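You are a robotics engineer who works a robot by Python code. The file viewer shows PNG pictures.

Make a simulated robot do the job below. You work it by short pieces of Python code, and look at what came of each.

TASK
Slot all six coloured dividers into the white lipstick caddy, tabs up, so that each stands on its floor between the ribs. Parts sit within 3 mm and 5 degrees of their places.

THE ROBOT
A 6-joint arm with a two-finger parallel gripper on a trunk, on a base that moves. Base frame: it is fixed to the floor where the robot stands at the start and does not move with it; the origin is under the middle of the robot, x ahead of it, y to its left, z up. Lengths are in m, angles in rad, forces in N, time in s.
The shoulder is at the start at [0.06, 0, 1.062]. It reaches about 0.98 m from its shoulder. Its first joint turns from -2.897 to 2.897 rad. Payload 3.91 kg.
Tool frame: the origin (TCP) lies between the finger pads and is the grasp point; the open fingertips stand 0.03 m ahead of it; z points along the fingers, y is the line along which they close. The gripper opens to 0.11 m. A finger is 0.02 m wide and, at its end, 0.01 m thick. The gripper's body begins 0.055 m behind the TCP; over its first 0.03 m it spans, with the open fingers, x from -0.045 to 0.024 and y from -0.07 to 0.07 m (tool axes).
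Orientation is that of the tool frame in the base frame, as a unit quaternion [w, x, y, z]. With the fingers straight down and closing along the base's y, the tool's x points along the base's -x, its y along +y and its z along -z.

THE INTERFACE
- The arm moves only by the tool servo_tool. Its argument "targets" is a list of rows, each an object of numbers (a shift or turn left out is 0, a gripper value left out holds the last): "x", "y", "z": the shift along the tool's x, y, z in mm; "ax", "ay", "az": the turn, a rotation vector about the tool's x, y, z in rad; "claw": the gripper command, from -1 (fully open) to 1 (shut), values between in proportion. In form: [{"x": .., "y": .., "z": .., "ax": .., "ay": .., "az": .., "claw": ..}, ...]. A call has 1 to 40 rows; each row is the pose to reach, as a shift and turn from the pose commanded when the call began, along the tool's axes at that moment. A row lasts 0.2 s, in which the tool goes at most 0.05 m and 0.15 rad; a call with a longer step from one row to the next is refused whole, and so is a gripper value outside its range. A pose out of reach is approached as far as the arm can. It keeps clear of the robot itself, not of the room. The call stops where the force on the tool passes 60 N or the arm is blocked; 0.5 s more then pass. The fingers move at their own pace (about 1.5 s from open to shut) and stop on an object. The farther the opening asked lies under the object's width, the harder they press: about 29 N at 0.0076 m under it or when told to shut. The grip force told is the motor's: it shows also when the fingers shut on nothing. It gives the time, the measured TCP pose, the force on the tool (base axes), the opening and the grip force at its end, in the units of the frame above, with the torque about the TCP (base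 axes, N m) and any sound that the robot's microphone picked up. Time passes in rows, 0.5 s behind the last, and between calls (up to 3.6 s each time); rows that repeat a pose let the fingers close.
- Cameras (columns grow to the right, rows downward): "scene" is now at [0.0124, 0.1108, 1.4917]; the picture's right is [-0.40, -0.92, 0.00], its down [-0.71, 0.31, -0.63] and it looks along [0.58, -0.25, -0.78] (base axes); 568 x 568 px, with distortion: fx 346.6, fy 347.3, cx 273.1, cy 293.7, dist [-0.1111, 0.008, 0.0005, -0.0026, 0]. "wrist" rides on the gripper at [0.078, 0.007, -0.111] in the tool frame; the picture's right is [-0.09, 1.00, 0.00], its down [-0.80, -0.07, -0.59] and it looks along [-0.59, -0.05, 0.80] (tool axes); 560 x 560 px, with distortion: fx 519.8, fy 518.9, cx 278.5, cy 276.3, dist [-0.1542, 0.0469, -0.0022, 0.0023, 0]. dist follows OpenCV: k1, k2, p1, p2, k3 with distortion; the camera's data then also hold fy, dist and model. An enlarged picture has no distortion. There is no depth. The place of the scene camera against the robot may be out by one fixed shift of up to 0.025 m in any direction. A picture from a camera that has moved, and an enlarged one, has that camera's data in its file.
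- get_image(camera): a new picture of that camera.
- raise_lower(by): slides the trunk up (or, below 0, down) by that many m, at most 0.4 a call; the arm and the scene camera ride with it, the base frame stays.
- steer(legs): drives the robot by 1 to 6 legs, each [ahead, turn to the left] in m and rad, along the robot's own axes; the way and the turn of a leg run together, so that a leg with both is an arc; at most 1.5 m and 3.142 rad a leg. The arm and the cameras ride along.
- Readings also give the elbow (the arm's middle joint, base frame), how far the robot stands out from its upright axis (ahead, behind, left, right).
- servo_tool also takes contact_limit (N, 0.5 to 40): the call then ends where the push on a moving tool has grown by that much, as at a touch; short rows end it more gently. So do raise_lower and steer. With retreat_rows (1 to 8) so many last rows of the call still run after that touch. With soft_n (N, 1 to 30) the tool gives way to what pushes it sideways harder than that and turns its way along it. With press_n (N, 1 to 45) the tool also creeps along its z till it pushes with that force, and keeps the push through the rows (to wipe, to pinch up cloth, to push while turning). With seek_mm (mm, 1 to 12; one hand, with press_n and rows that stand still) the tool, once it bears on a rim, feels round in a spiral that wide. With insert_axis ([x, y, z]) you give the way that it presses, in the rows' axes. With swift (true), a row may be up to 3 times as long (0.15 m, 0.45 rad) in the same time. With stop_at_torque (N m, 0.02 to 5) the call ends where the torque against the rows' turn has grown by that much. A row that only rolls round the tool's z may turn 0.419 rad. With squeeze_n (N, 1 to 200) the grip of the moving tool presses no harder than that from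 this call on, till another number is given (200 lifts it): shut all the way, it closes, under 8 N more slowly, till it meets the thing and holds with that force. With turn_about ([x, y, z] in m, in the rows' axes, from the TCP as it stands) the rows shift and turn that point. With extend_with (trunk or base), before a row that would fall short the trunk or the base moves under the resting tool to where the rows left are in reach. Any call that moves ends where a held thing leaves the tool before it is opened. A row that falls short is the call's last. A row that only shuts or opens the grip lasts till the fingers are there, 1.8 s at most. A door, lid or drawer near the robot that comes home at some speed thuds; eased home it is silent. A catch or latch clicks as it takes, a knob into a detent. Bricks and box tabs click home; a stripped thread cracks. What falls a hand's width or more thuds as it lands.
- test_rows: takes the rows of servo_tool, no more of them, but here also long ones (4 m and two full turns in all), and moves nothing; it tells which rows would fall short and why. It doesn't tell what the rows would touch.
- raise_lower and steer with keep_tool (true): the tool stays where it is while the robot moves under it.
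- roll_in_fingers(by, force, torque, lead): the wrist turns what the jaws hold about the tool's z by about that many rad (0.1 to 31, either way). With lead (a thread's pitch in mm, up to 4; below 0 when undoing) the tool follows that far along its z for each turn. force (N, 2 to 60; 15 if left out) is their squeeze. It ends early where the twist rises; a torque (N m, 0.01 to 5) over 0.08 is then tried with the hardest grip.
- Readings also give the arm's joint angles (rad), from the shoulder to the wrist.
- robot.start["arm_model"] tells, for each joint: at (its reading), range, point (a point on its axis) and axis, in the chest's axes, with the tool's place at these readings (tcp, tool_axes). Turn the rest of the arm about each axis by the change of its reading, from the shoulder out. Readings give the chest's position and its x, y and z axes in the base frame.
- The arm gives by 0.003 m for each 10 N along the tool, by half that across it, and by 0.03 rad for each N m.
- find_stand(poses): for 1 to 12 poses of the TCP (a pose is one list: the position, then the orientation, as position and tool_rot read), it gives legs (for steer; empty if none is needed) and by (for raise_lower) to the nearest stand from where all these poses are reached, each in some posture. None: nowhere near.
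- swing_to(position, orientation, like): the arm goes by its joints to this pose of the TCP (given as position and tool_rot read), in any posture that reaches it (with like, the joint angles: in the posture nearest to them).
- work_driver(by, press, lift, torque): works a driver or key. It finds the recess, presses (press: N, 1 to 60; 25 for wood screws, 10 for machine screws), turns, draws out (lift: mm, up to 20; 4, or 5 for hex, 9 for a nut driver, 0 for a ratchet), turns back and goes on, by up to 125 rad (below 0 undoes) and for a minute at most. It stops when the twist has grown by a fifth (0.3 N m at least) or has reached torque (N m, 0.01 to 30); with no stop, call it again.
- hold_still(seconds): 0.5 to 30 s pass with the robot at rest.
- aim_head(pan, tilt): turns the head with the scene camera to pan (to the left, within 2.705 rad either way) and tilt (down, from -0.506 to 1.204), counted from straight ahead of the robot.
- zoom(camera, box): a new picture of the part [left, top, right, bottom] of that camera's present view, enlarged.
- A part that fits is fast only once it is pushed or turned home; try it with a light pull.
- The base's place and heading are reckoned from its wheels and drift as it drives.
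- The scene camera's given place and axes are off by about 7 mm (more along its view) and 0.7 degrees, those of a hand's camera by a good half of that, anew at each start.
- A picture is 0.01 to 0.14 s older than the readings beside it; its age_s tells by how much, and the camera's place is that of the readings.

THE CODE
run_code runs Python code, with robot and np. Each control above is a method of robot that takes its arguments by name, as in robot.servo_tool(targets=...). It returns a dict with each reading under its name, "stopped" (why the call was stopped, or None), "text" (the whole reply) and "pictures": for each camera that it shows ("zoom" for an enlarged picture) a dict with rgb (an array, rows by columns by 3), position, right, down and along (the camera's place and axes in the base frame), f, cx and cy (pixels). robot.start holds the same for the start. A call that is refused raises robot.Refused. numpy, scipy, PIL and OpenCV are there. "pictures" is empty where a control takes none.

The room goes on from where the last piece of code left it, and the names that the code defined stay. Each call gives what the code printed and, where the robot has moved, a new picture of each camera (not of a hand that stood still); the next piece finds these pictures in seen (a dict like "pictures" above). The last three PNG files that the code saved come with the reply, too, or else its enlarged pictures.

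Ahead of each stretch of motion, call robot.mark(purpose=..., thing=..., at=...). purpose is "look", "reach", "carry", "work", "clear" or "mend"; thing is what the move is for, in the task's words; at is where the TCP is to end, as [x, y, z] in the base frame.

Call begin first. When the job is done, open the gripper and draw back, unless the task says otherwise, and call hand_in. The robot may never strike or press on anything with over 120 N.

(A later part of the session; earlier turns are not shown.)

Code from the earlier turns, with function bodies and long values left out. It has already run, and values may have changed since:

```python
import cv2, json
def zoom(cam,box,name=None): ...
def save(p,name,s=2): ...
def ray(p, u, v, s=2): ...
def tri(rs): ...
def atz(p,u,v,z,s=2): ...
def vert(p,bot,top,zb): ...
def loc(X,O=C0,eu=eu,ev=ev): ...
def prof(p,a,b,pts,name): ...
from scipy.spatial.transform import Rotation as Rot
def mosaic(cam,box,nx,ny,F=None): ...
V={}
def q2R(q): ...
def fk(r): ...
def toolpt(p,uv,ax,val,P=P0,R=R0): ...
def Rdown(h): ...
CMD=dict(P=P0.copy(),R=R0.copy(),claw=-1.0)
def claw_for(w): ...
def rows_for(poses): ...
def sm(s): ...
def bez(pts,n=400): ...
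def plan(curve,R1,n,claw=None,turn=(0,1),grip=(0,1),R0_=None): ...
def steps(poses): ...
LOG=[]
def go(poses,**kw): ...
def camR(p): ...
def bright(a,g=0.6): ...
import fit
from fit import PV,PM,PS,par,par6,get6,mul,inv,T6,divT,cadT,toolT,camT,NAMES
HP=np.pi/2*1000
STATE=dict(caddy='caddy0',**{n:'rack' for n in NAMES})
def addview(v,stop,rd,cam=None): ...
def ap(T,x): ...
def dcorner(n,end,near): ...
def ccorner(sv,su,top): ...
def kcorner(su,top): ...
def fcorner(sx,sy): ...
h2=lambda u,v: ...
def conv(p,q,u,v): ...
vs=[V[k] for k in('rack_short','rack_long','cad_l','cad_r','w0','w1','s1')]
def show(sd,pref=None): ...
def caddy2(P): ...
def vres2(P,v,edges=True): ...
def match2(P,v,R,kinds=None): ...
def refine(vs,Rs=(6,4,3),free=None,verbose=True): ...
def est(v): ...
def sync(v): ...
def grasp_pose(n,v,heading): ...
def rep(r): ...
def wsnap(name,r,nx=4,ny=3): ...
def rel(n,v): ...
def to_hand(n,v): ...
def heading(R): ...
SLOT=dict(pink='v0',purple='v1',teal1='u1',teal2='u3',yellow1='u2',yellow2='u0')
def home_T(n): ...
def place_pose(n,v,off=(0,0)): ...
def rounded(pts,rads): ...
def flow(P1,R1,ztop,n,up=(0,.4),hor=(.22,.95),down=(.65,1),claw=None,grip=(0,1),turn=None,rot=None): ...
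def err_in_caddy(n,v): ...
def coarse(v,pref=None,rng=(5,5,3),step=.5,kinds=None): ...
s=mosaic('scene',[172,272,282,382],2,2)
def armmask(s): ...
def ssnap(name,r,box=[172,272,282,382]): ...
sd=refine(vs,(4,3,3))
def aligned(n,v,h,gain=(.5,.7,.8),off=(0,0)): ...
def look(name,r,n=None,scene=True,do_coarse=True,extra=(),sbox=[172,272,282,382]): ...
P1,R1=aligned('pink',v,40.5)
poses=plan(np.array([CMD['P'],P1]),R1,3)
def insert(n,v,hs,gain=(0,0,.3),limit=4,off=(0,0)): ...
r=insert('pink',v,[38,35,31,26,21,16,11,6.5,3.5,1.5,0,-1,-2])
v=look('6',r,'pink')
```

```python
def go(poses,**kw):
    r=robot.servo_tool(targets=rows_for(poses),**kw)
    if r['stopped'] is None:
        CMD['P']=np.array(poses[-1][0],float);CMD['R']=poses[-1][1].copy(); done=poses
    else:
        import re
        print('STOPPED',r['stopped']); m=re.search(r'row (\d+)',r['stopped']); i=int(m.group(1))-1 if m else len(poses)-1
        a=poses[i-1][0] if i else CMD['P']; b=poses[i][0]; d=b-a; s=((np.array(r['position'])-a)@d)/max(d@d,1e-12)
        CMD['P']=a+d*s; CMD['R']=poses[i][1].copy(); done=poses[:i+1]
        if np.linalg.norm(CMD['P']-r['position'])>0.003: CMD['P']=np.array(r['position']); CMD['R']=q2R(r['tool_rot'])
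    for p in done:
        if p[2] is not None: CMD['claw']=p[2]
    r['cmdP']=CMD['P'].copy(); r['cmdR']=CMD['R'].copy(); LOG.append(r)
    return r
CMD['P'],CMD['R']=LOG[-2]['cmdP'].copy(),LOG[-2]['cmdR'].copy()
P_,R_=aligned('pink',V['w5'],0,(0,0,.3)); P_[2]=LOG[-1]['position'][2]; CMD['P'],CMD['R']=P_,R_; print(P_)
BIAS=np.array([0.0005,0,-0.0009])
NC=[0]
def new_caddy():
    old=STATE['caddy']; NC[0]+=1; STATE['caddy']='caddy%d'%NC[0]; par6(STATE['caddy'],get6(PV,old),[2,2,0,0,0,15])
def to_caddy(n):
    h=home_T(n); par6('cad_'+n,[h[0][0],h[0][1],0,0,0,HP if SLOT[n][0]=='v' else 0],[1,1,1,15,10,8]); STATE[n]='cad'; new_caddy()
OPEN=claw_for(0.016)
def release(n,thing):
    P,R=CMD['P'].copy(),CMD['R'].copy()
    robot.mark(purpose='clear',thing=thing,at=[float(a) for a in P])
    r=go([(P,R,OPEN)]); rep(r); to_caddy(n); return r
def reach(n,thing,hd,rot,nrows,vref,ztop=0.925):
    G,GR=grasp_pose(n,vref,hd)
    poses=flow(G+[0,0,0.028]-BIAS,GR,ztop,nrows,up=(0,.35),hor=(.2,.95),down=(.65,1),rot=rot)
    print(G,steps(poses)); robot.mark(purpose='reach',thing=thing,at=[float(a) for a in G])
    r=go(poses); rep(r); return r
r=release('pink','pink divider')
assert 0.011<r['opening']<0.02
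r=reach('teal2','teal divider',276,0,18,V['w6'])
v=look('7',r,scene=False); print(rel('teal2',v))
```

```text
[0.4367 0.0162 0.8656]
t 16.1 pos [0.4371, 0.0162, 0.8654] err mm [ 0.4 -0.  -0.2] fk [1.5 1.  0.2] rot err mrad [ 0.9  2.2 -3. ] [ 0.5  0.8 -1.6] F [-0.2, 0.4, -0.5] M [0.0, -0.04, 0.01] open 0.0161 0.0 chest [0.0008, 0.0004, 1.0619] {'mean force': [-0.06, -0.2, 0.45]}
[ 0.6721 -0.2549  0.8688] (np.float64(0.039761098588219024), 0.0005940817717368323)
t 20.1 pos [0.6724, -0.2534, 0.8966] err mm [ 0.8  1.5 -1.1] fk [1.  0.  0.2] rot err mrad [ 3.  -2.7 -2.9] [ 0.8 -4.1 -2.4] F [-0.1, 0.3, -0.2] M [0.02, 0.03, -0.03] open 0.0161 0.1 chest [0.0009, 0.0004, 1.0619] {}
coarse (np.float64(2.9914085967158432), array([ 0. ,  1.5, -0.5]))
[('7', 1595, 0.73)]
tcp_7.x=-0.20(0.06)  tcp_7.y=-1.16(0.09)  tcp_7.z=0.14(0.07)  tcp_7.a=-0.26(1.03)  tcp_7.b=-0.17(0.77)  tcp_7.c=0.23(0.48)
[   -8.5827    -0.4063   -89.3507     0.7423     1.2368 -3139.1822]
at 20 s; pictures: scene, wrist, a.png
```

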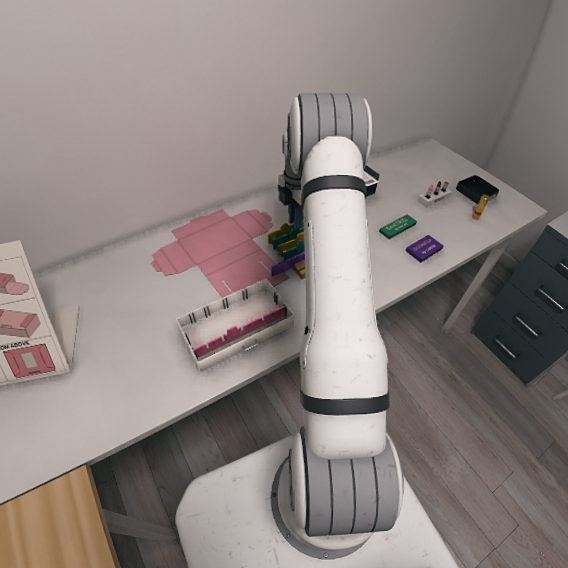

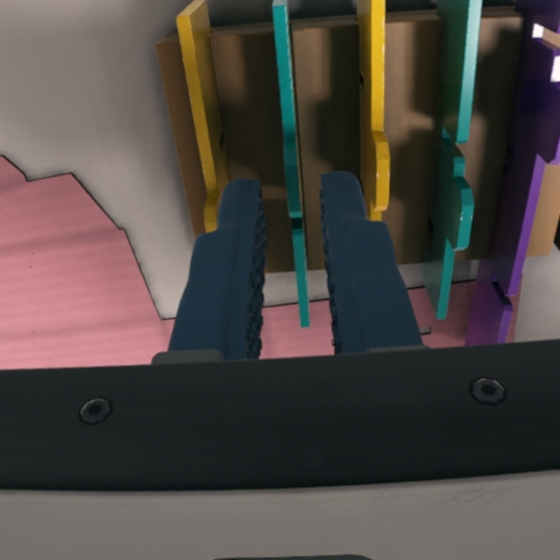

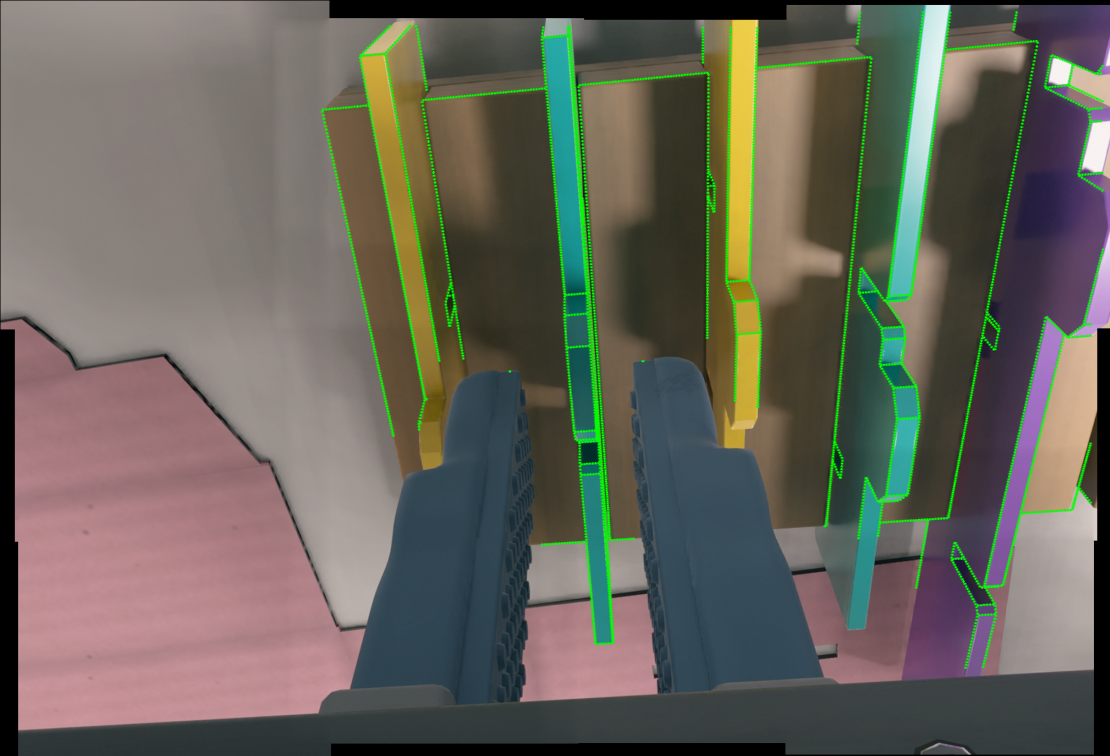

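```python
s=ssnap('7',r,[170,262,302,394]); 
sd=refine([s],(6,4,3),free=lambda k:k.startswith(('cad_','sc_',STATE['caddy']))); vs.append(s)
vs.remove(V['w6']) if False else None
vs[:]=[x for x in vs if x['stop']!='6']
for k in list(PS):
    if k.startswith('tcp_') and k[-1] in 'xyz': PS[k]=.6
sd=refine(vs,(4,3)); show(sd,('Ll','Ls','zt','hb','wc','caddy','cad_','rack_','tcp_7')); print(rel('teal2',v))
save(s,'b.png',1.1)
```

```text
[('7', 854, 0.25)]
[('0', 887, 0.32), ('0', 763, 0.24), ('0', 319, 0.29), ('0', 360, 0.23), ('0', 155, 0.3), ('1', 1629, 0.53), ('1', 445, 0.24), ('2', 1585, 0.31), ('3', 1463, 0.36), ('4', 1034, 0.23), ('4', 364, 0.2), ('5', 1073, 0.27), ('5', 360, 0.19), ('7', 1694, 0.44), ('7', 849, 0.21)]
zt=800.75(0.60)  hb=6.72(0.24)  Ll=230.03(0.44)  Ls=121.90(0.18)  wc.x=74.29(0.27)  wc.y=3.76(0.17)  wc.z=-106.13(0.54)  wc.a=10.11(0.88)  wc.b=2.82(0.90)  wc.c=-2.04(0.98)  caddy0.x=468.66(0.31)  caddy0.y=-2.67(0.37)  caddy0.c=109.69(1.17)  rack_pink.x=559.72(0.27)  rack_pink.y=-257.50(0.35)  rack_pink.a=4.64(1.54)  rack_pink.c=1676.54(1.25)  rack_purple.x=587.66(0.28)  rack_purple.y=-254.54(0.35)  rack_purple.a=0.43(2.25)  rack_purple.c=-1465.68(1.36)  rack_teal1.x=615.43(0.28)  rack_teal1.y=-251.56(0.36)  rack_teal1.a=1.02(2.07)  rack_teal1.c=-1465.34(1.26)  rack_yellow1.x=643.25(0.30)  rack_yellow1.y=-248.64(0.37)  rack_yellow1.a=-1.92(2.38)  rack_yellow1.c=1676.48(1.36)  rack_teal2.x=670.94(0.30)  rack_teal2.y=-245.75(0.38)  rack_teal2.a=3.54(1.92)  rack_teal2.c=1676.99(1.40)  rack_yellow2.x=698.82(0.33)  rack_yellow2.y=-242.82(0.40)  rack_yellow2.a=-1.31(3.41)  rack_yellow2.c=-1464.64(1.87)  cad_pink.x=-29.55(0.50)  cad_pink.y=0.13(0.36)  cad_pink.z=0.21(0.82)  cad_pink.a=-8.78(6.13)  cad_pink.b=0.30(7.02)  cad_pink.c=1570.15(4.40)  caddy1.x=468.95(0.48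)  caddy1.y=-2.74(0.57)  caddy1.c=108.37(1.85)  tcp_7.x=-0.27(0.30)  tcp_7.y=-1.06(0.30)  tcp_7.z=0.42(0.28)  tcp_7.a=-0.47(1.17)  tcp_7.b=-1.57(1.12)  tcp_7.c=-0.04(0.84)
[   -8.7121    -0.7474   -89.5677     8.634      0.8824 -3138.8204]
at 20 s; pictures: b.png
```

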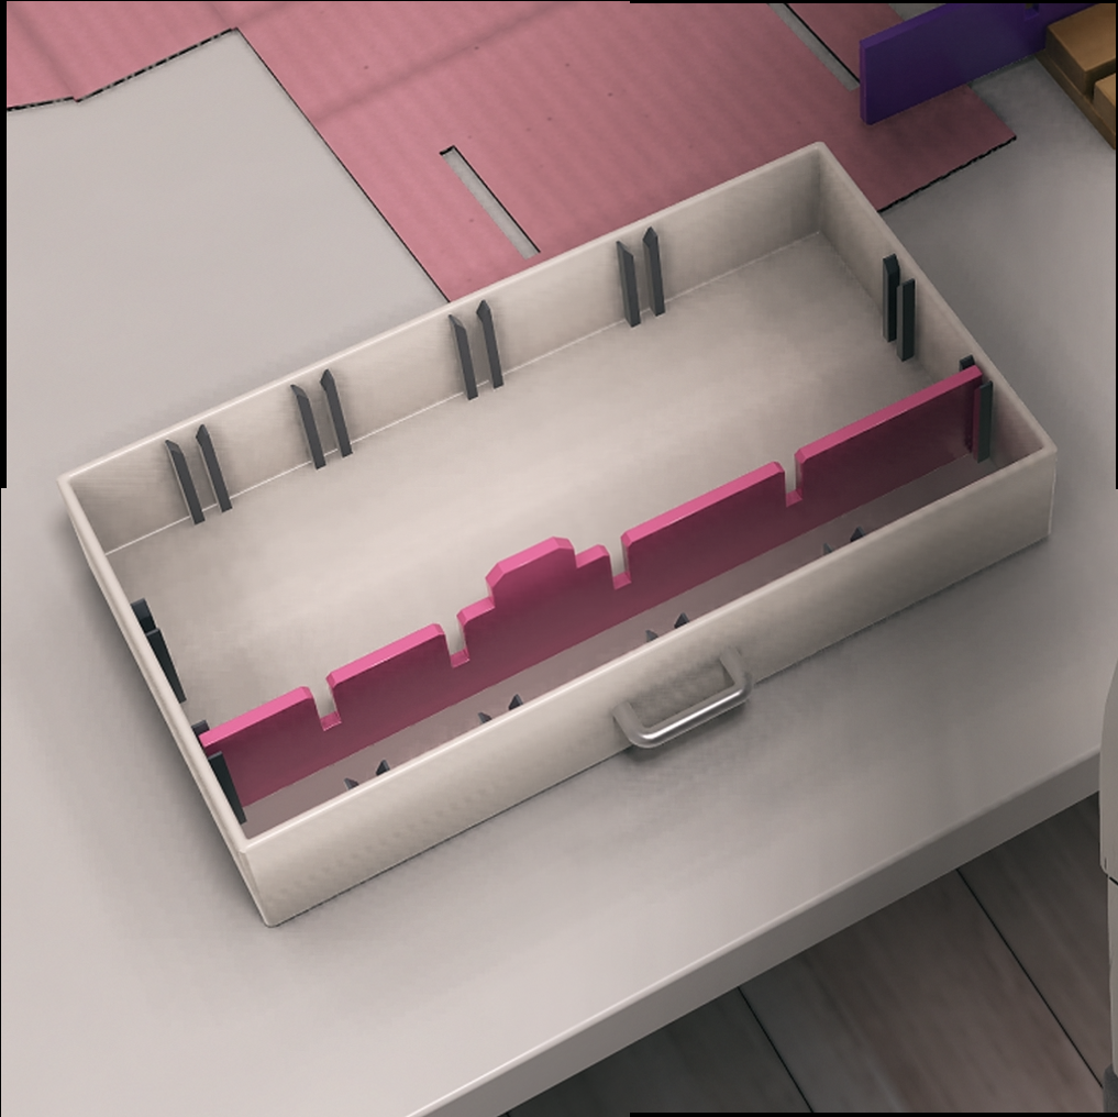

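```python
def grip(n,v,hd):
    G,GR=grasp_pose(n,v,hd); Pe,Re=est(v); tip=np.array([0,0,.022])
    P1=CMD['P']+(G+GR@tip)-(Pe+Re@tip); dh=(heading(GR)-heading(Re)+180)%360-180
    R1=Rot.from_rotvec([0,0,np.radians(dh)*.4]).as_matrix()@CMD['R']
    poses=plan(bez([CMD['P'],P1+[0,0,.018],P1+[0,0,.01],P1]),R1,4)+[(P1,R1,1.0)]
    r=go(poses); rep(r); return r
def held(name,r,n):
    v=wsnap(name,r); v['skip']=[n]; coarse(v,rng=(2,2,2)); refine([v],(8,4),free=lambda k:k.startswith('tcp_')); print(rel(n,v))
    to_hand(n,v); v['state']=dict(STATE); v['skip']=None
    sd=refine([v],(8,4,3),free=lambda k:k.startswith(('tcp_','hand_'))); show(sd); vs.append(v); save(fit.overlay(v,s=.5),'a.png',1); return v
r=grip('teal2',v,276); v=held('8',r,'teal2')
```

```text
t 22.2 pos [0.6715, -0.2556, 0.8696] err mm [ 0.2 -0.5  0.1] fk [1.  0.4 0.7] rot err mrad [ 1.6 -4.2 -4. ] [ 0.4 -5.  -3.6] F [0.3, 0.7, 0.6] M [0.03, 0.0, 0.03] open 0.0033 29.2 chest [0.0009, 0.0004, 1.0619] {}
coarse (np.float64(2.9868209788765396), array([ 0. , -1. ,  0.5]))
[('8', 1411, 0.68)]
[   -8.7961     0.1676   -61.6623     7.7984     0.9665 -3139.2407]
[('8', 1627, 0.65)]
tcp_8.x=-0.07(0.04)  tcp_8.y=1.00(0.06)  tcp_8.z=-0.48(0.05)  tcp_8.a=0.46(1.01)  tcp_8.b=0.46(0.66)  tcp_8.c=0.43(0.46)  hand_teal2.x=-8.54(0.22)  hand_teal2.y=0.10(0.08)  hand_teal2.z=-61.42(0.52)  hand_teal2.a=-1.03(1.85)  hand_teal2.b=2.00(5.46)  hand_teal2.c=-3138.49(1.39)
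at 22 s; pictures: scene, wrist, a.png
```

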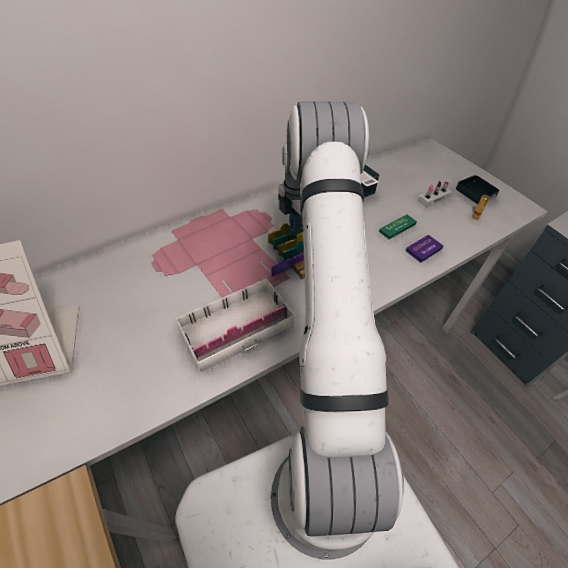

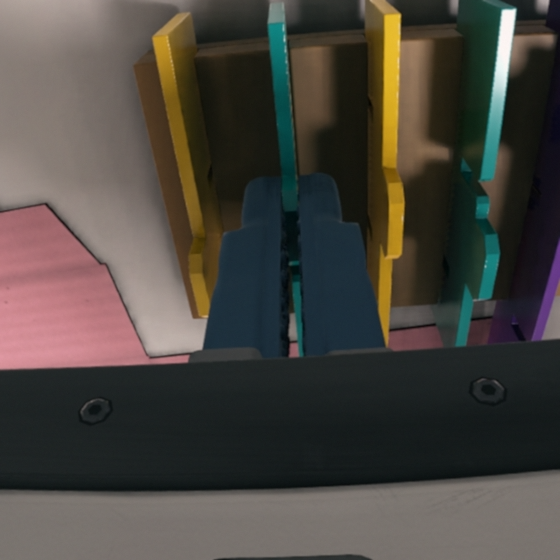

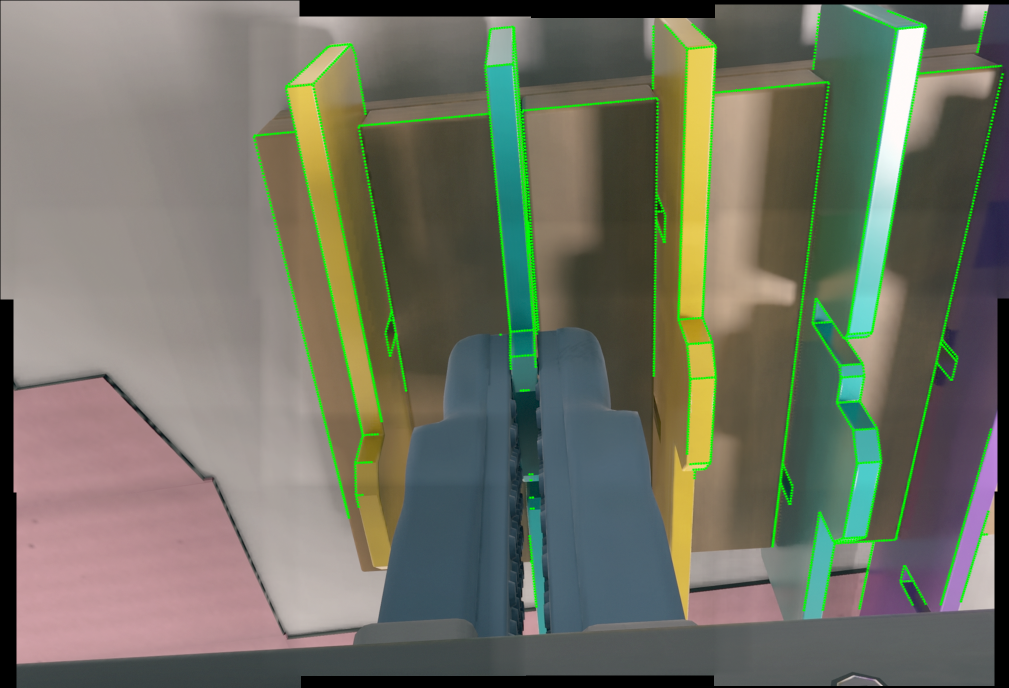

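```python
from scipy.spatial import cKDTree
def cloud(X,step=2.):
    n=len(X)//2; out=[]
    for i in range(n):
        j=(i+1)%n
        for a,b in((i,j),(n+i,n+j),(i,n+i)):
            m=max(2,int(np.linalg.norm(X[a]-X[b])/step)); out.append(np.linspace(X[a],X[b],m))
    return np.vstack(out)
def clearance(n,v,poses):
    W=fit.world(PV,v); tree=cKDTree(np.vstack([cloud(X) for k,X in W if k not in('occ','pad',n)]))
    Th=mul(fit.FLIP,T6(PV,'hand_'+n)); X=cloud(fit.prism(fit.profile(PV,n.rstrip('12')),-2,2))@Th[1].T+Th[0]
    return [int(tree.query(X@R.T+P*1000)[0].min()) for P,R,_ in poses]
def carry(n,thing,v,rot,nrows,ztop=0.945,h=0.045,up=(0,.33),hor=(.24,.94),down=(.68,1),turn=None,run=True):
    Pp,Rp=place_pose(n,v)
    poses=flow(Pp+[0,0,h]-BIAS,Rp,ztop,nrows,up=up,hor=hor,down=down,rot=rot,turn=turn)
    st=steps(poses); cl=clearance(n,v,poses); print(Pp,heading(Rp),st,cl)
    assert st[0]<.05 and st[1]<.15 and min(cl[3:])>=5 and abs((heading(CMD['R'])+rot-heading(Rp)))<10
    if not run: return poses
    robot.mark(purpose='carry',thing=thing,at=[float(a) for a in Pp])
    r=go(poses); rep(r); return r
BIAS=np.array([0,0,-0.0009])
r=carry('teal2','teal divider',v,-90,21)
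v=look('9',r,'teal2',extra=('hand_',))
```

```text
[0.4515 0.079  0.8662] 186.0315963170123 (np.float64(0.0407411242396197), 0.13373526407227823) [0, 3, 18, 23, 26, 31, 30, 27, 27, 36, 40, 42, 40, 40, 39, 24, 21, 21, 14, 10, 8]
t 26.9 pos [0.4525, 0.0777, 0.9122] err mm [ 1.  -1.3  0.1] fk [ 0.8 -1.  -0.1] rot err mrad [-2.  -0.1  0.7] [-2.7  1.   0.3] F [-0.5, -0.4, 0.0] M [0.0, 0.04, 0.01] open 0.0033 29.3 chest [0.0009, 0.0004, 1.0619] {}
coarse (np.float64(2.8045468916368494), array([1. , 0. , 0.5]))
[('9', 1396, 0.41), ('9', 328, 0.15)]
hand_teal2.x=-8.58(0.18)  hand_teal2.y=0.08(0.07)  hand_teal2.z=-61.77(0.56)  hand_teal2.a=-2.37(1.72)  hand_teal2.b=2.08(5.14)  hand_teal2.c=-3139.90(1.24)  tcp_9.x=-0.89(0.06)  tcp_9.y=-0.07(0.09)  tcp_9.z=-0.73(0.10)  tcp_9.a=0.28(0.94)  tcp_9.b=-0.34(0.80)  tcp_9.c=0.78(0.34)  sc_9.x=-0.00(0.28)  sc_9.y=0.02(0.28)  sc_9.z=0.01(0.29)  sc_9.a=0.19(0.60)  sc_9.b=0.04(0.38)  sc_9.c=0.17(0.80)
teal2 bottom ends off home (along, across, up) mm: [ 0.   -1.45 45.08] [ 0.   -1.46 44.79] rot mrad [-4.4  2.4 -0.1]
at 27 s; pictures: scene, wrist, a.png, b.png
```

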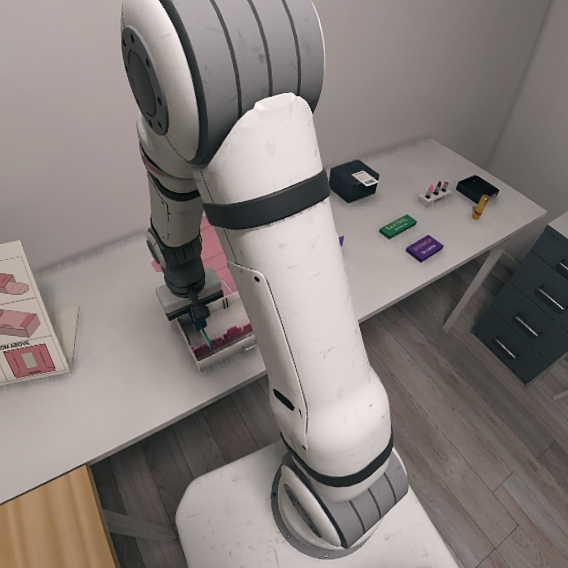

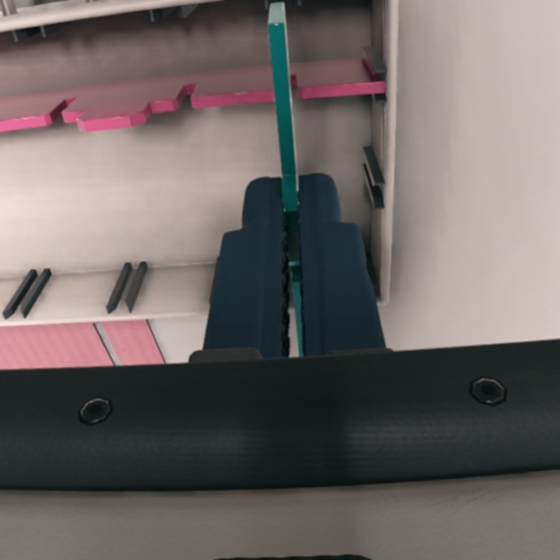

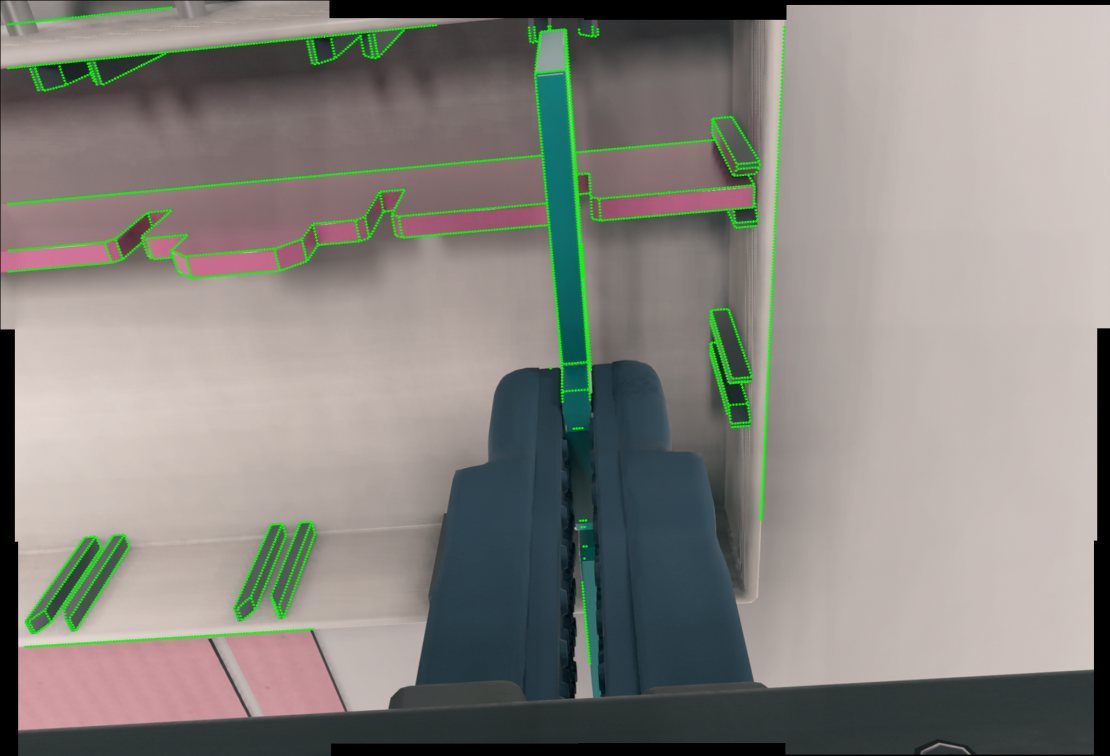

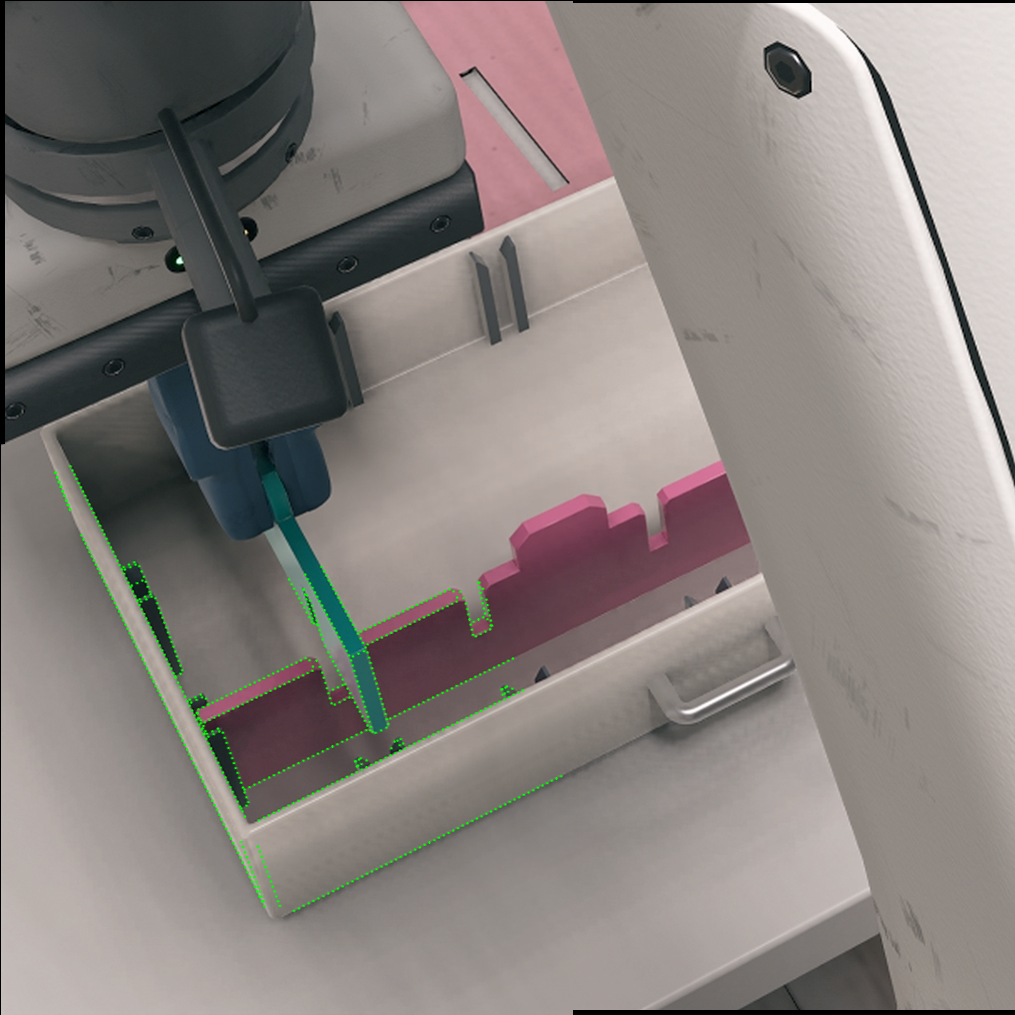

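```python
def cadfit(n,v):
    use=[x for x in vs if x['state']['caddy']==v['state']['caddy']]
    sd=refine(use,(4,3),free=lambda k:k.startswith(('tcp_','sc_','cad_','hand_',v['state']['caddy']))); show(sd,('cad','hand')); err_in_caddy(n,v)
cadfit('teal2',v)
HS=[42.5,40.5,38,35,31,26,21,16,11,6.5,3.5,1.5,0,-1,-2,-2.7]
r=insert('teal2',v,HS,off=(0.2,0))
v=look('10',r,'teal2'); vs[:]=[x for x in vs if x['stop']!='10']
```

```text
[('7', 1728, 0.56), ('7', 850, 0.28), ('8', 1616, 0.67), ('9', 1394, 0.29), ('9', 330, 0.2)]
cad_pink.x=-29.62(0.09)  cad_pink.y=0.13(0.15)  cad_pink.z=0.20(0.26)  cad_pink.a=-5.08(1.70)  cad_pink.b=-0.72(3.60)  cad_pink.c=1570.97(1.33)  caddy1.x=469.22(0.27)  caddy1.y=-2.77(0.30)  caddy1.c=107.65(0.93)  hand_teal2.x=-8.56(0.15)  hand_teal2.y=0.10(0.06)  hand_teal2.z=-61.72(0.51)  hand_teal2.a=-3.01(1.46)  hand_teal2.b=1.89(4.30)  hand_teal2.c=-3139.80(0.96)
teal2 bottom ends off home (along, across, up) mm: [-0.03 -1.49 45.2 ] [-0.03 -1.46 44.81] rot mrad [-5.3  3.2  0.2]
STOPPED stopped in row 16: the force on the tool changed by as much as was asked; the commanded pose now lies on the row's line, as far along as the tool got
t 30.9 pos [0.4521, 0.0798, 0.8664] err mm [ 0.6 -0.6  0. ] fk [ 0.8 -0.4  1.1] rot err mrad [-3.8 -4.2  2.8] [-2.4 -2.2 -1.5] F [-0.8, 0.0, 1.1] M [0.01, -0.08, -0.04] open 0.0033 29.5 chest [0.0007, 0.0004, 1.0619] {}
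coarse (np.float64(2.4714813326682354), array([ 0.5,  0.5, -1. ]))
[('10', 1309, 0.4), ('10', 182, 0.24)]
tcp_10.x=-0.30(0.03)  tcp_10.y=-0.36(0.04)  tcp_10.z=0.27(0.08)  tcp_10.a=0.60(0.97)  tcp_10.b=1.14(0.75)  tcp_10.c=2.04(0.34)  sc_10.x=0.00(0.28)  sc_10.y=-0.05(0.28)  sc_10.z=0.01(0.29)  sc_10.a=-0.33(0.61)  sc_10.b=0.03(0.39)  sc_10.c=-0.11(0.84)
teal2 bottom ends off home (along, across, up) mm: [0.18 0.21 0.2 ] [0.18 0.46 0.19] rot mrad [-5.7  0.1  2. ]
at 31 s; pictures: scene, wrist, a.png, b.png
```

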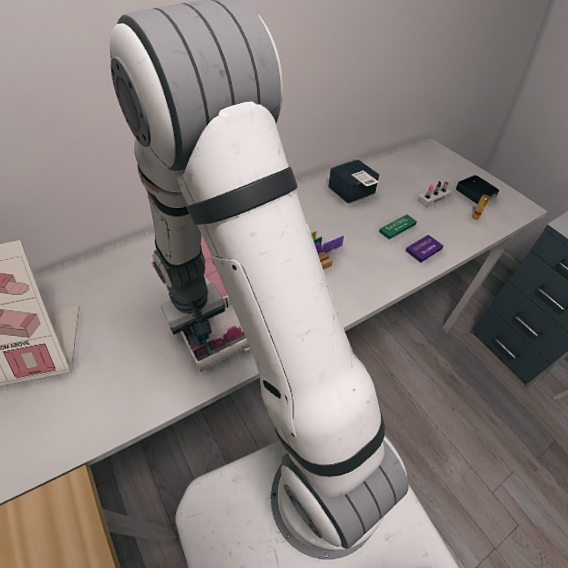

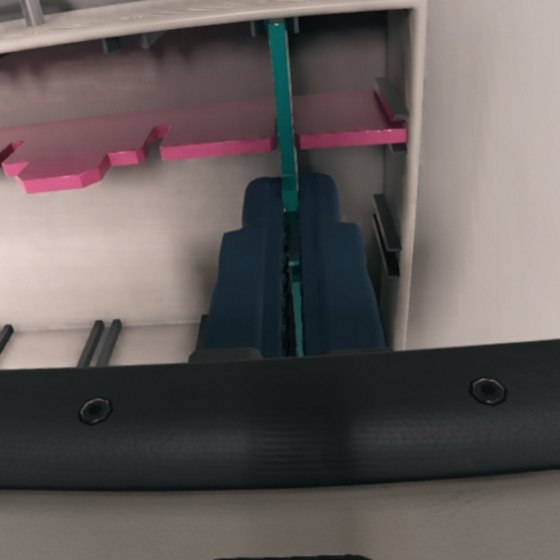

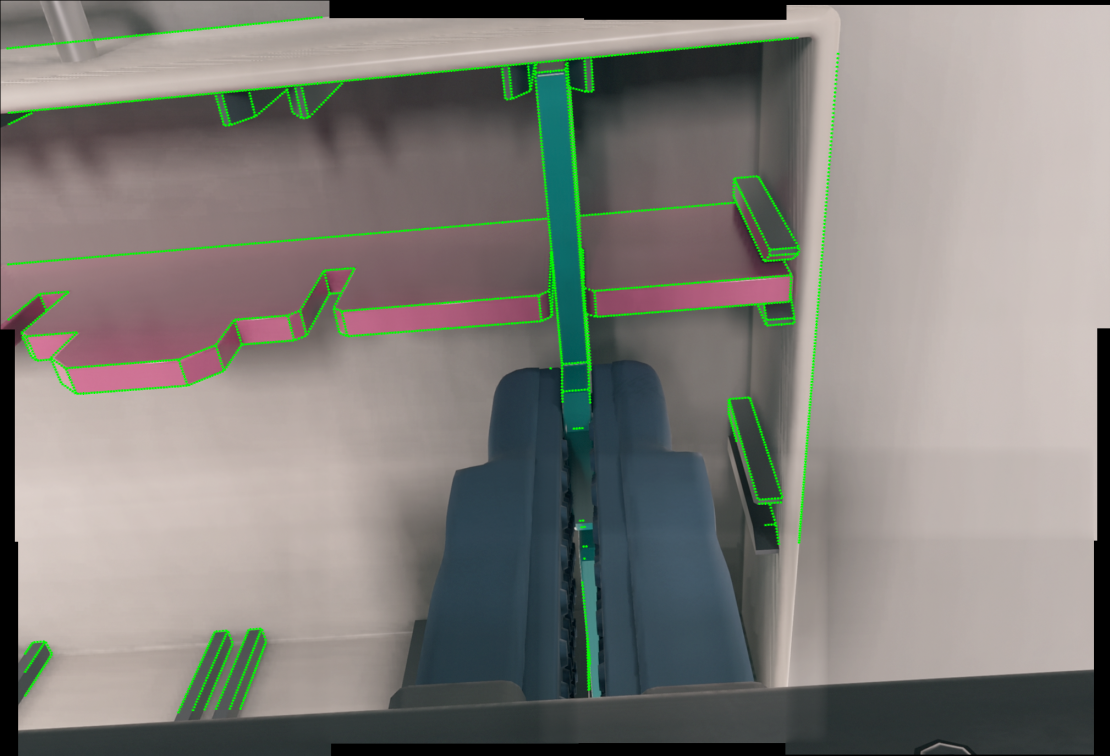

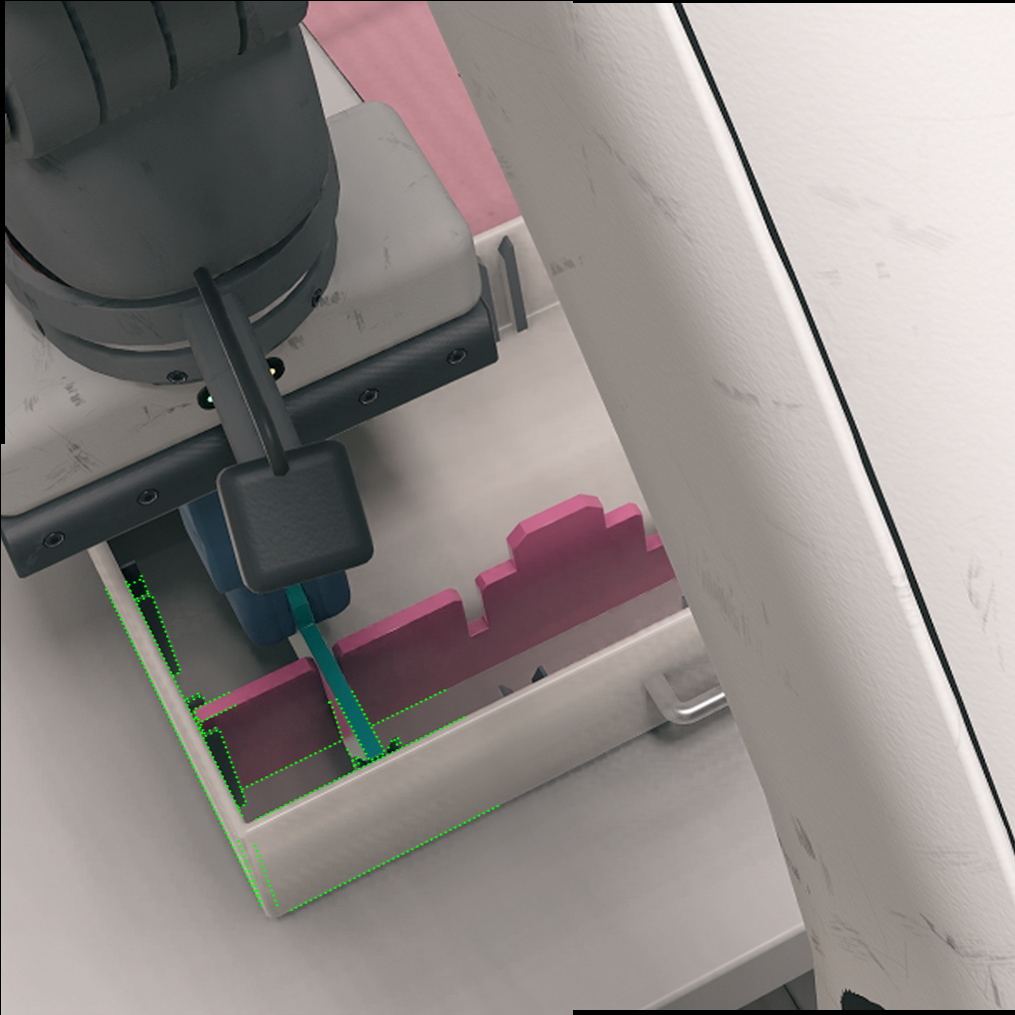

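```python
def to_caddy(n):
    new_caddy(); fr='cad%d'%NC[0]
    for m in NAMES:
        if m==n or STATE[m].startswith('cad'):
            h=home_T(m); old=None if m==n else get6(PV,STATE[m]+'_'+m)
            par6(fr+'_'+m,[h[0][0],h[0][1],0,0,0,HP if SLOT[m][0]=='v' else 0],[1,1,1,15,10,8]); STATE[m]=fr
            if old is not None:
                for k,x in zip('xyzabc',old): PV[fr+'_'+m+'.'+k]=x
def cadfit(n,v):
    use=[x for x in vs if x['state']['caddy']==v['state']['caddy']]
    sd=refine(use,(6,4,3),free=lambda k:k.startswith(('tcp_','sc_','cad','hand_'))); show(sd,('cad','hand')); err_in_caddy(n,v)
def checkscene(name,r):
    s=ssnap(name,r,[170,262,302,394]); sd=refine([s],(6,4,3),free=lambda k:k.startswith(('cad','sc_'))); vs.append(s); show(sd,('cad',)); save(s,'b.png',1)
r=release('teal2','teal divider')
assert 0.011<r['opening']<0.02
BIAS=np.array([0.0006,0.0004,-0.0007])
r=reach('teal1','second teal divider',96,-90,19,V['w10'])
v=look('11',r,scene=False); print(rel('teal1',v)); checkscene('11',r)
```

```text
t 31.6 pos [0.4522, 0.0798, 0.8662] err mm [ 0.7 -0.6 -0.2] fk [ 0.9 -0.4  0.3] rot err mrad [-3.8 -4.2  2.8] [-2.4 -2.1 -1.5] F [-0.5, -0.6, -0.5] M [0.0, -0.01, 0.03] open 0.0165 0.0 chest [0.0008, 0.0004, 1.0619] {'mean force': [-0.02, -0.06, 0.18]}
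[ 0.6144 -0.2426  0.8688] (np.float64(0.03789776482914643), 0.137767232090811)
t 35.7 pos [0.6149, -0.2439, 0.8983] err mm [ 1.1 -0.9  0.8] fk [1.4 0.1 0.8] rot err mrad [-2.7 -3.  -2.2] [ 0.3 -2.8 -0.8] F [-0.4, 0.9, 0.6] M [0.04, 0.0, 0.0] open 0.0165 0.0 chest [0.0009, 0.0003, 1.0619] {}
coarse (np.float64(2.981193096347222), array([0. , 0. , 0.5]))
[('11', 1747, 0.59)]
tcp_11.x=-0.24(0.05)  tcp_11.y=0.32(0.09)  tcp_11.z=-0.18(0.05)  tcp_11.a=-0.61(0.95)  tcp_11.b=-0.39(0.63)  tcp_11.c=1.17(0.41)
[   -7.8233     0.3583   -90.6773    -2.066      2.1118 -3141.2472]
[('11', 949, 0.21)]
caddy2.x=469.06(0.34)  caddy2.y=-2.29(0.43)  caddy2.c=106.48(1.45)  cad2_pink.x=-29.53(0.50)  cad2_pink.y=0.25(0.37)  cad2_pink.z=0.18(0.82)  cad2_pink.a=-8.82(5.88)  cad2_pink.b=0.58(7.03)  cad2_pink.c=1570.15(4.41)  cad2_teal2.x=0.25(0.80)  cad2_teal2.y=83.37(0.27)  cad2_teal2.z=0.14(0.91)  cad2_teal2.a=-1.07(7.60)  cad2_teal2.b=0.64(9.48)  cad2_teal2.c=0.40(4.18)
at 36 s; pictures: scene, wrist, a.png, b.png
```

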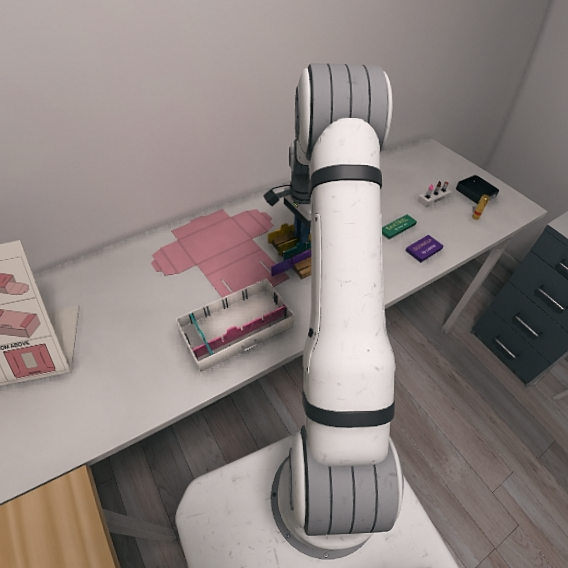

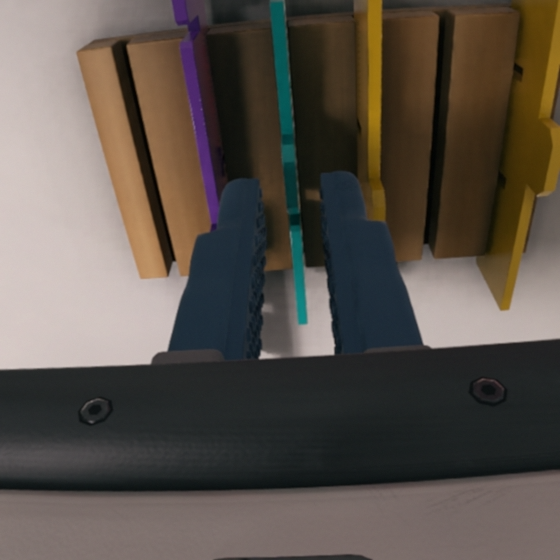

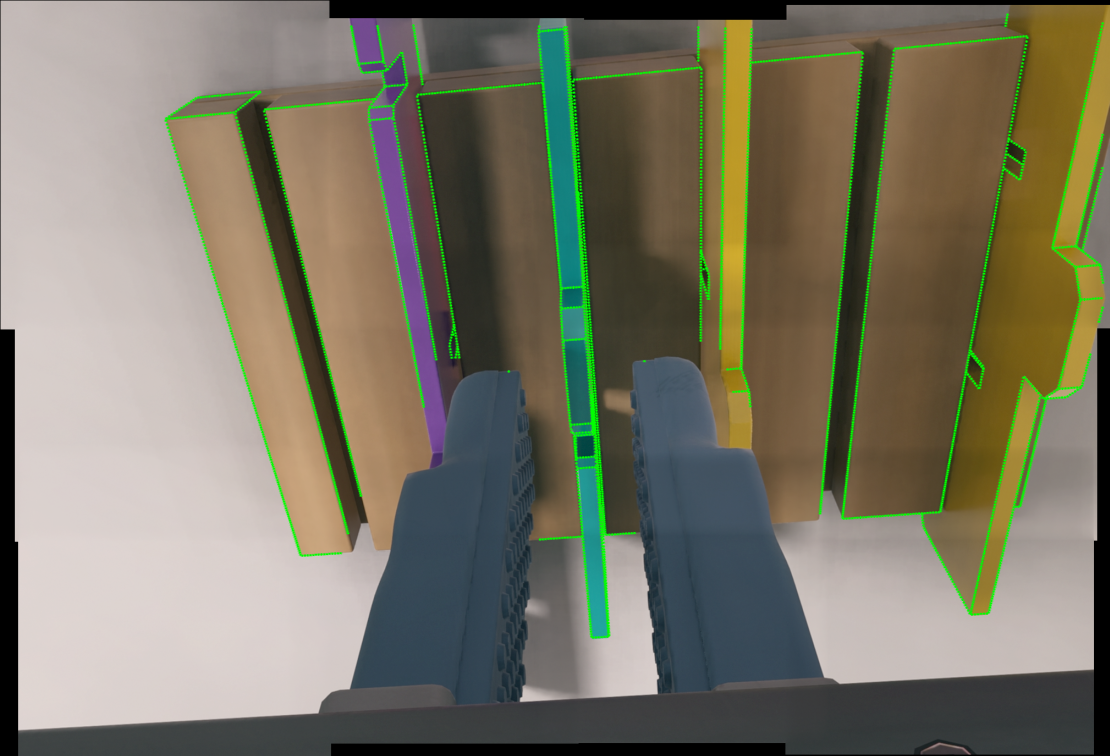

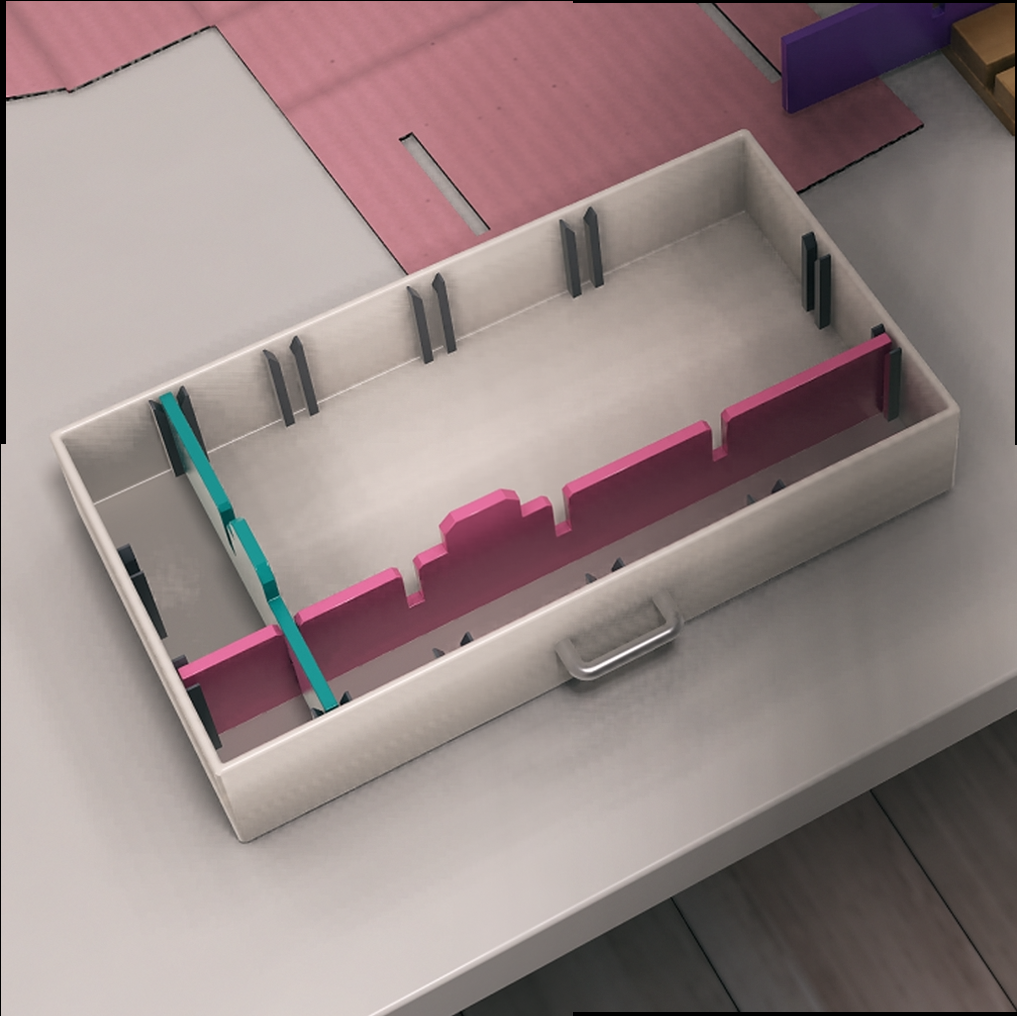

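```python
sd=refine(vs,(4,3),verbose=False); show(sd,('Ll','Ls','zt','hb','wc','caddy','tcp_11')); print(rel('teal1',v))
r=grip('teal1',v,96); assert 0.002<r['opening']<0.005 and np.linalg.norm(r['ft_force'])<6
v=held('12',r,'teal1')
BIAS=np.array([0.0002,-0.001,-0.0007])
r=carry('teal1','second teal divider',v,90,20)
v=look('13',r,'teal1',extra=('hand_',)); cadfit('teal1',v)
```

```text
zt=801.06(0.49)  hb=6.70(0.21)  Ll=230.25(0.34)  Ls=122.06(0.15)  wc.x=74.35(0.20)  wc.y=3.79(0.13)  wc.z=-106.17(0.45)  wc.a=10.05(0.62)  wc.b=2.64(0.70)  wc.c=-1.67(0.84)  caddy0.x=468.86(0.26)  caddy0.y=-2.77(0.26)  caddy0.c=109.17(1.05)  caddy1.x=469.32(0.33)  caddy1.y=-2.82(0.35)  caddy1.c=107.21(1.22)  caddy2.x=469.26(0.42)  caddy2.y=-2.39(0.51)  caddy2.c=105.75(1.72)  tcp_11.x=-0.20(0.22)  tcp_11.y=-0.02(0.33)  tcp_11.z=-0.09(0.21)  tcp_11.a=-0.04(1.08)  tcp_11.b=-0.85(0.92)  tcp_11.c=0.79(0.69)
[   -7.7924     0.3552   -90.4608    -1.7274     1.5981 -3141.4854]
t 37.6 pos [0.614, -0.2425, 0.8687] err mm [ 0.4 -0.5  0.4] fk [ 1.  -1.   1.7] rot err mrad [-2.7 -3.  -0.8] [-2.3 -5.   0.5] F [-0.1, -0.2, -0.1] M [0.02, 0.0, 0.0] open 0.0031 29.0 chest [0.0009, 0.0004, 1.0619] {}
coarse (np.float64(2.9220779238825934), array([ 0. ,  0.5, -0.5]))
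[('12', 1423, 0.46)]
[  -8.8758   -0.4072  -61.5675   -2.1208    2.3905 3140.1871]
[('12', 1633, 0.41)]
tcp_12.x=-0.11(0.04)  tcp_12.y=-0.40(0.06)  tcp_12.z=0.61(0.04)  tcp_12.a=0.51(0.90)  tcp_12.b=-0.25(0.57)  tcp_12.c=0.88(0.39)  hand_teal1.x=-8.70(0.19)  hand_teal1.y=-0.12(0.07)  hand_teal1.z=-61.32(0.47)  hand_teal1.a=3.35(1.74)  hand_teal1.b=3.00(4.99)  hand_teal1.c=3142.94(1.35)
[ 0.4608 -0.0054  0.8664] 185.98164438872232 (np.float64(0.030169256580547588), 0.1401512260215358) [0, 4, 20, 23, 28, 33, 33, 33, 37, 40, 40, 39, 40, 40, 36, 30, 22, 14, 9, 8]
t 42.0 pos [0.4605, -0.0052, 0.9121] err mm [-0.1 -0.8 -0. ] fk [ 1.3 -0.1  0.5] rot err mrad [ 2.1 -1.9 -2.4] [ 3.4 -0.4 -2.2] F [0.7, 0.2, -0.2] M [0.01, -0.05, -0.02] open 0.0031 29.0 chest [0.001, 0.0004, 1.0619] {}
coarse (np.float64(2.7463188140162087), array([-0.5, -0.5,  0. ]))
[('13', 1881, 0.56), ('13', 678, 0.17)]
hand_teal1.x=-8.63(0.17)  hand_teal1.y=0.02(0.07)  hand_teal1.z=-61.26(0.44)  hand_teal1.a=-1.17(1.76)  hand_teal1.b=2.96(4.78)  hand_teal1.c=3142.17(1.33)  tcp_13.x=0.65(0.06)  tcp_13.y=0.34(0.09)  tcp_13.z=0.05(0.07)  tcp_13.a=0.29(0.73)  tcp_13.b=1.04(0.69)  tcp_13.c=-0.03(0.29)  sc_13.x=0.02(0.28)  sc_13.y=0.04(0.28)  sc_13.z=-0.02(0.28)  sc_13.a=0.29(0.54)  sc_13.b=0.10(0.37)  sc_13.c=0.04(0.67)
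teal1 bottom ends off home (along, across, up) mm: [ 0.33  0.72 45.94] [ 0.33  0.34 45.63] rot mrad [ 1.9  2.5 -3.1]
[('11', 1767, 0.53), ('11', 943, 0.23), ('12', 1630, 0.46), ('13', 1847, 0.33), ('13', 672, 0.19)]
caddy2.x=469.28(0.20)  caddy2.y=-2.41(0.19)  caddy2.c=105.99(0.80)  cad2_pink.x=-29.62(0.07)  cad2_pink.y=0.19(0.10)  cad2_pink.z=0.15(0.20)  cad2_pink.a=-4.68(1.49)  cad2_pink.b=0.42(2.81)  cad2_pink.c=1570.83(0.96)  cad2_teal2.x=0.83(0.17)  cad2_teal2.y=83.37(0.12)  cad2_teal2.z=-0.21(0.22)  cad2_teal2.a=0.62(3.13)  cad2_teal2.b=-3.82(3.54)  cad2_teal2.c=1.18(1.71)  hand_teal1.x=-8.65(0.13)  hand_teal1.y=-0.05(0.06)  hand_teal1.z=-61.23(0.36)  hand_teal1.a=1.02(1.37)  hand_teal1.b=2.83(3.91)  hand_teal1.c=3142.56(0.97)
teal1 bottom ends off home (along, across, up) mm: [ 0.38  0.66 45.87] [ 0.38  0.38 45.5 ] rot mrad [ 3.7  3.  -2.4]
at 42 s; pictures: scene, wrist, a.png, b.png
```

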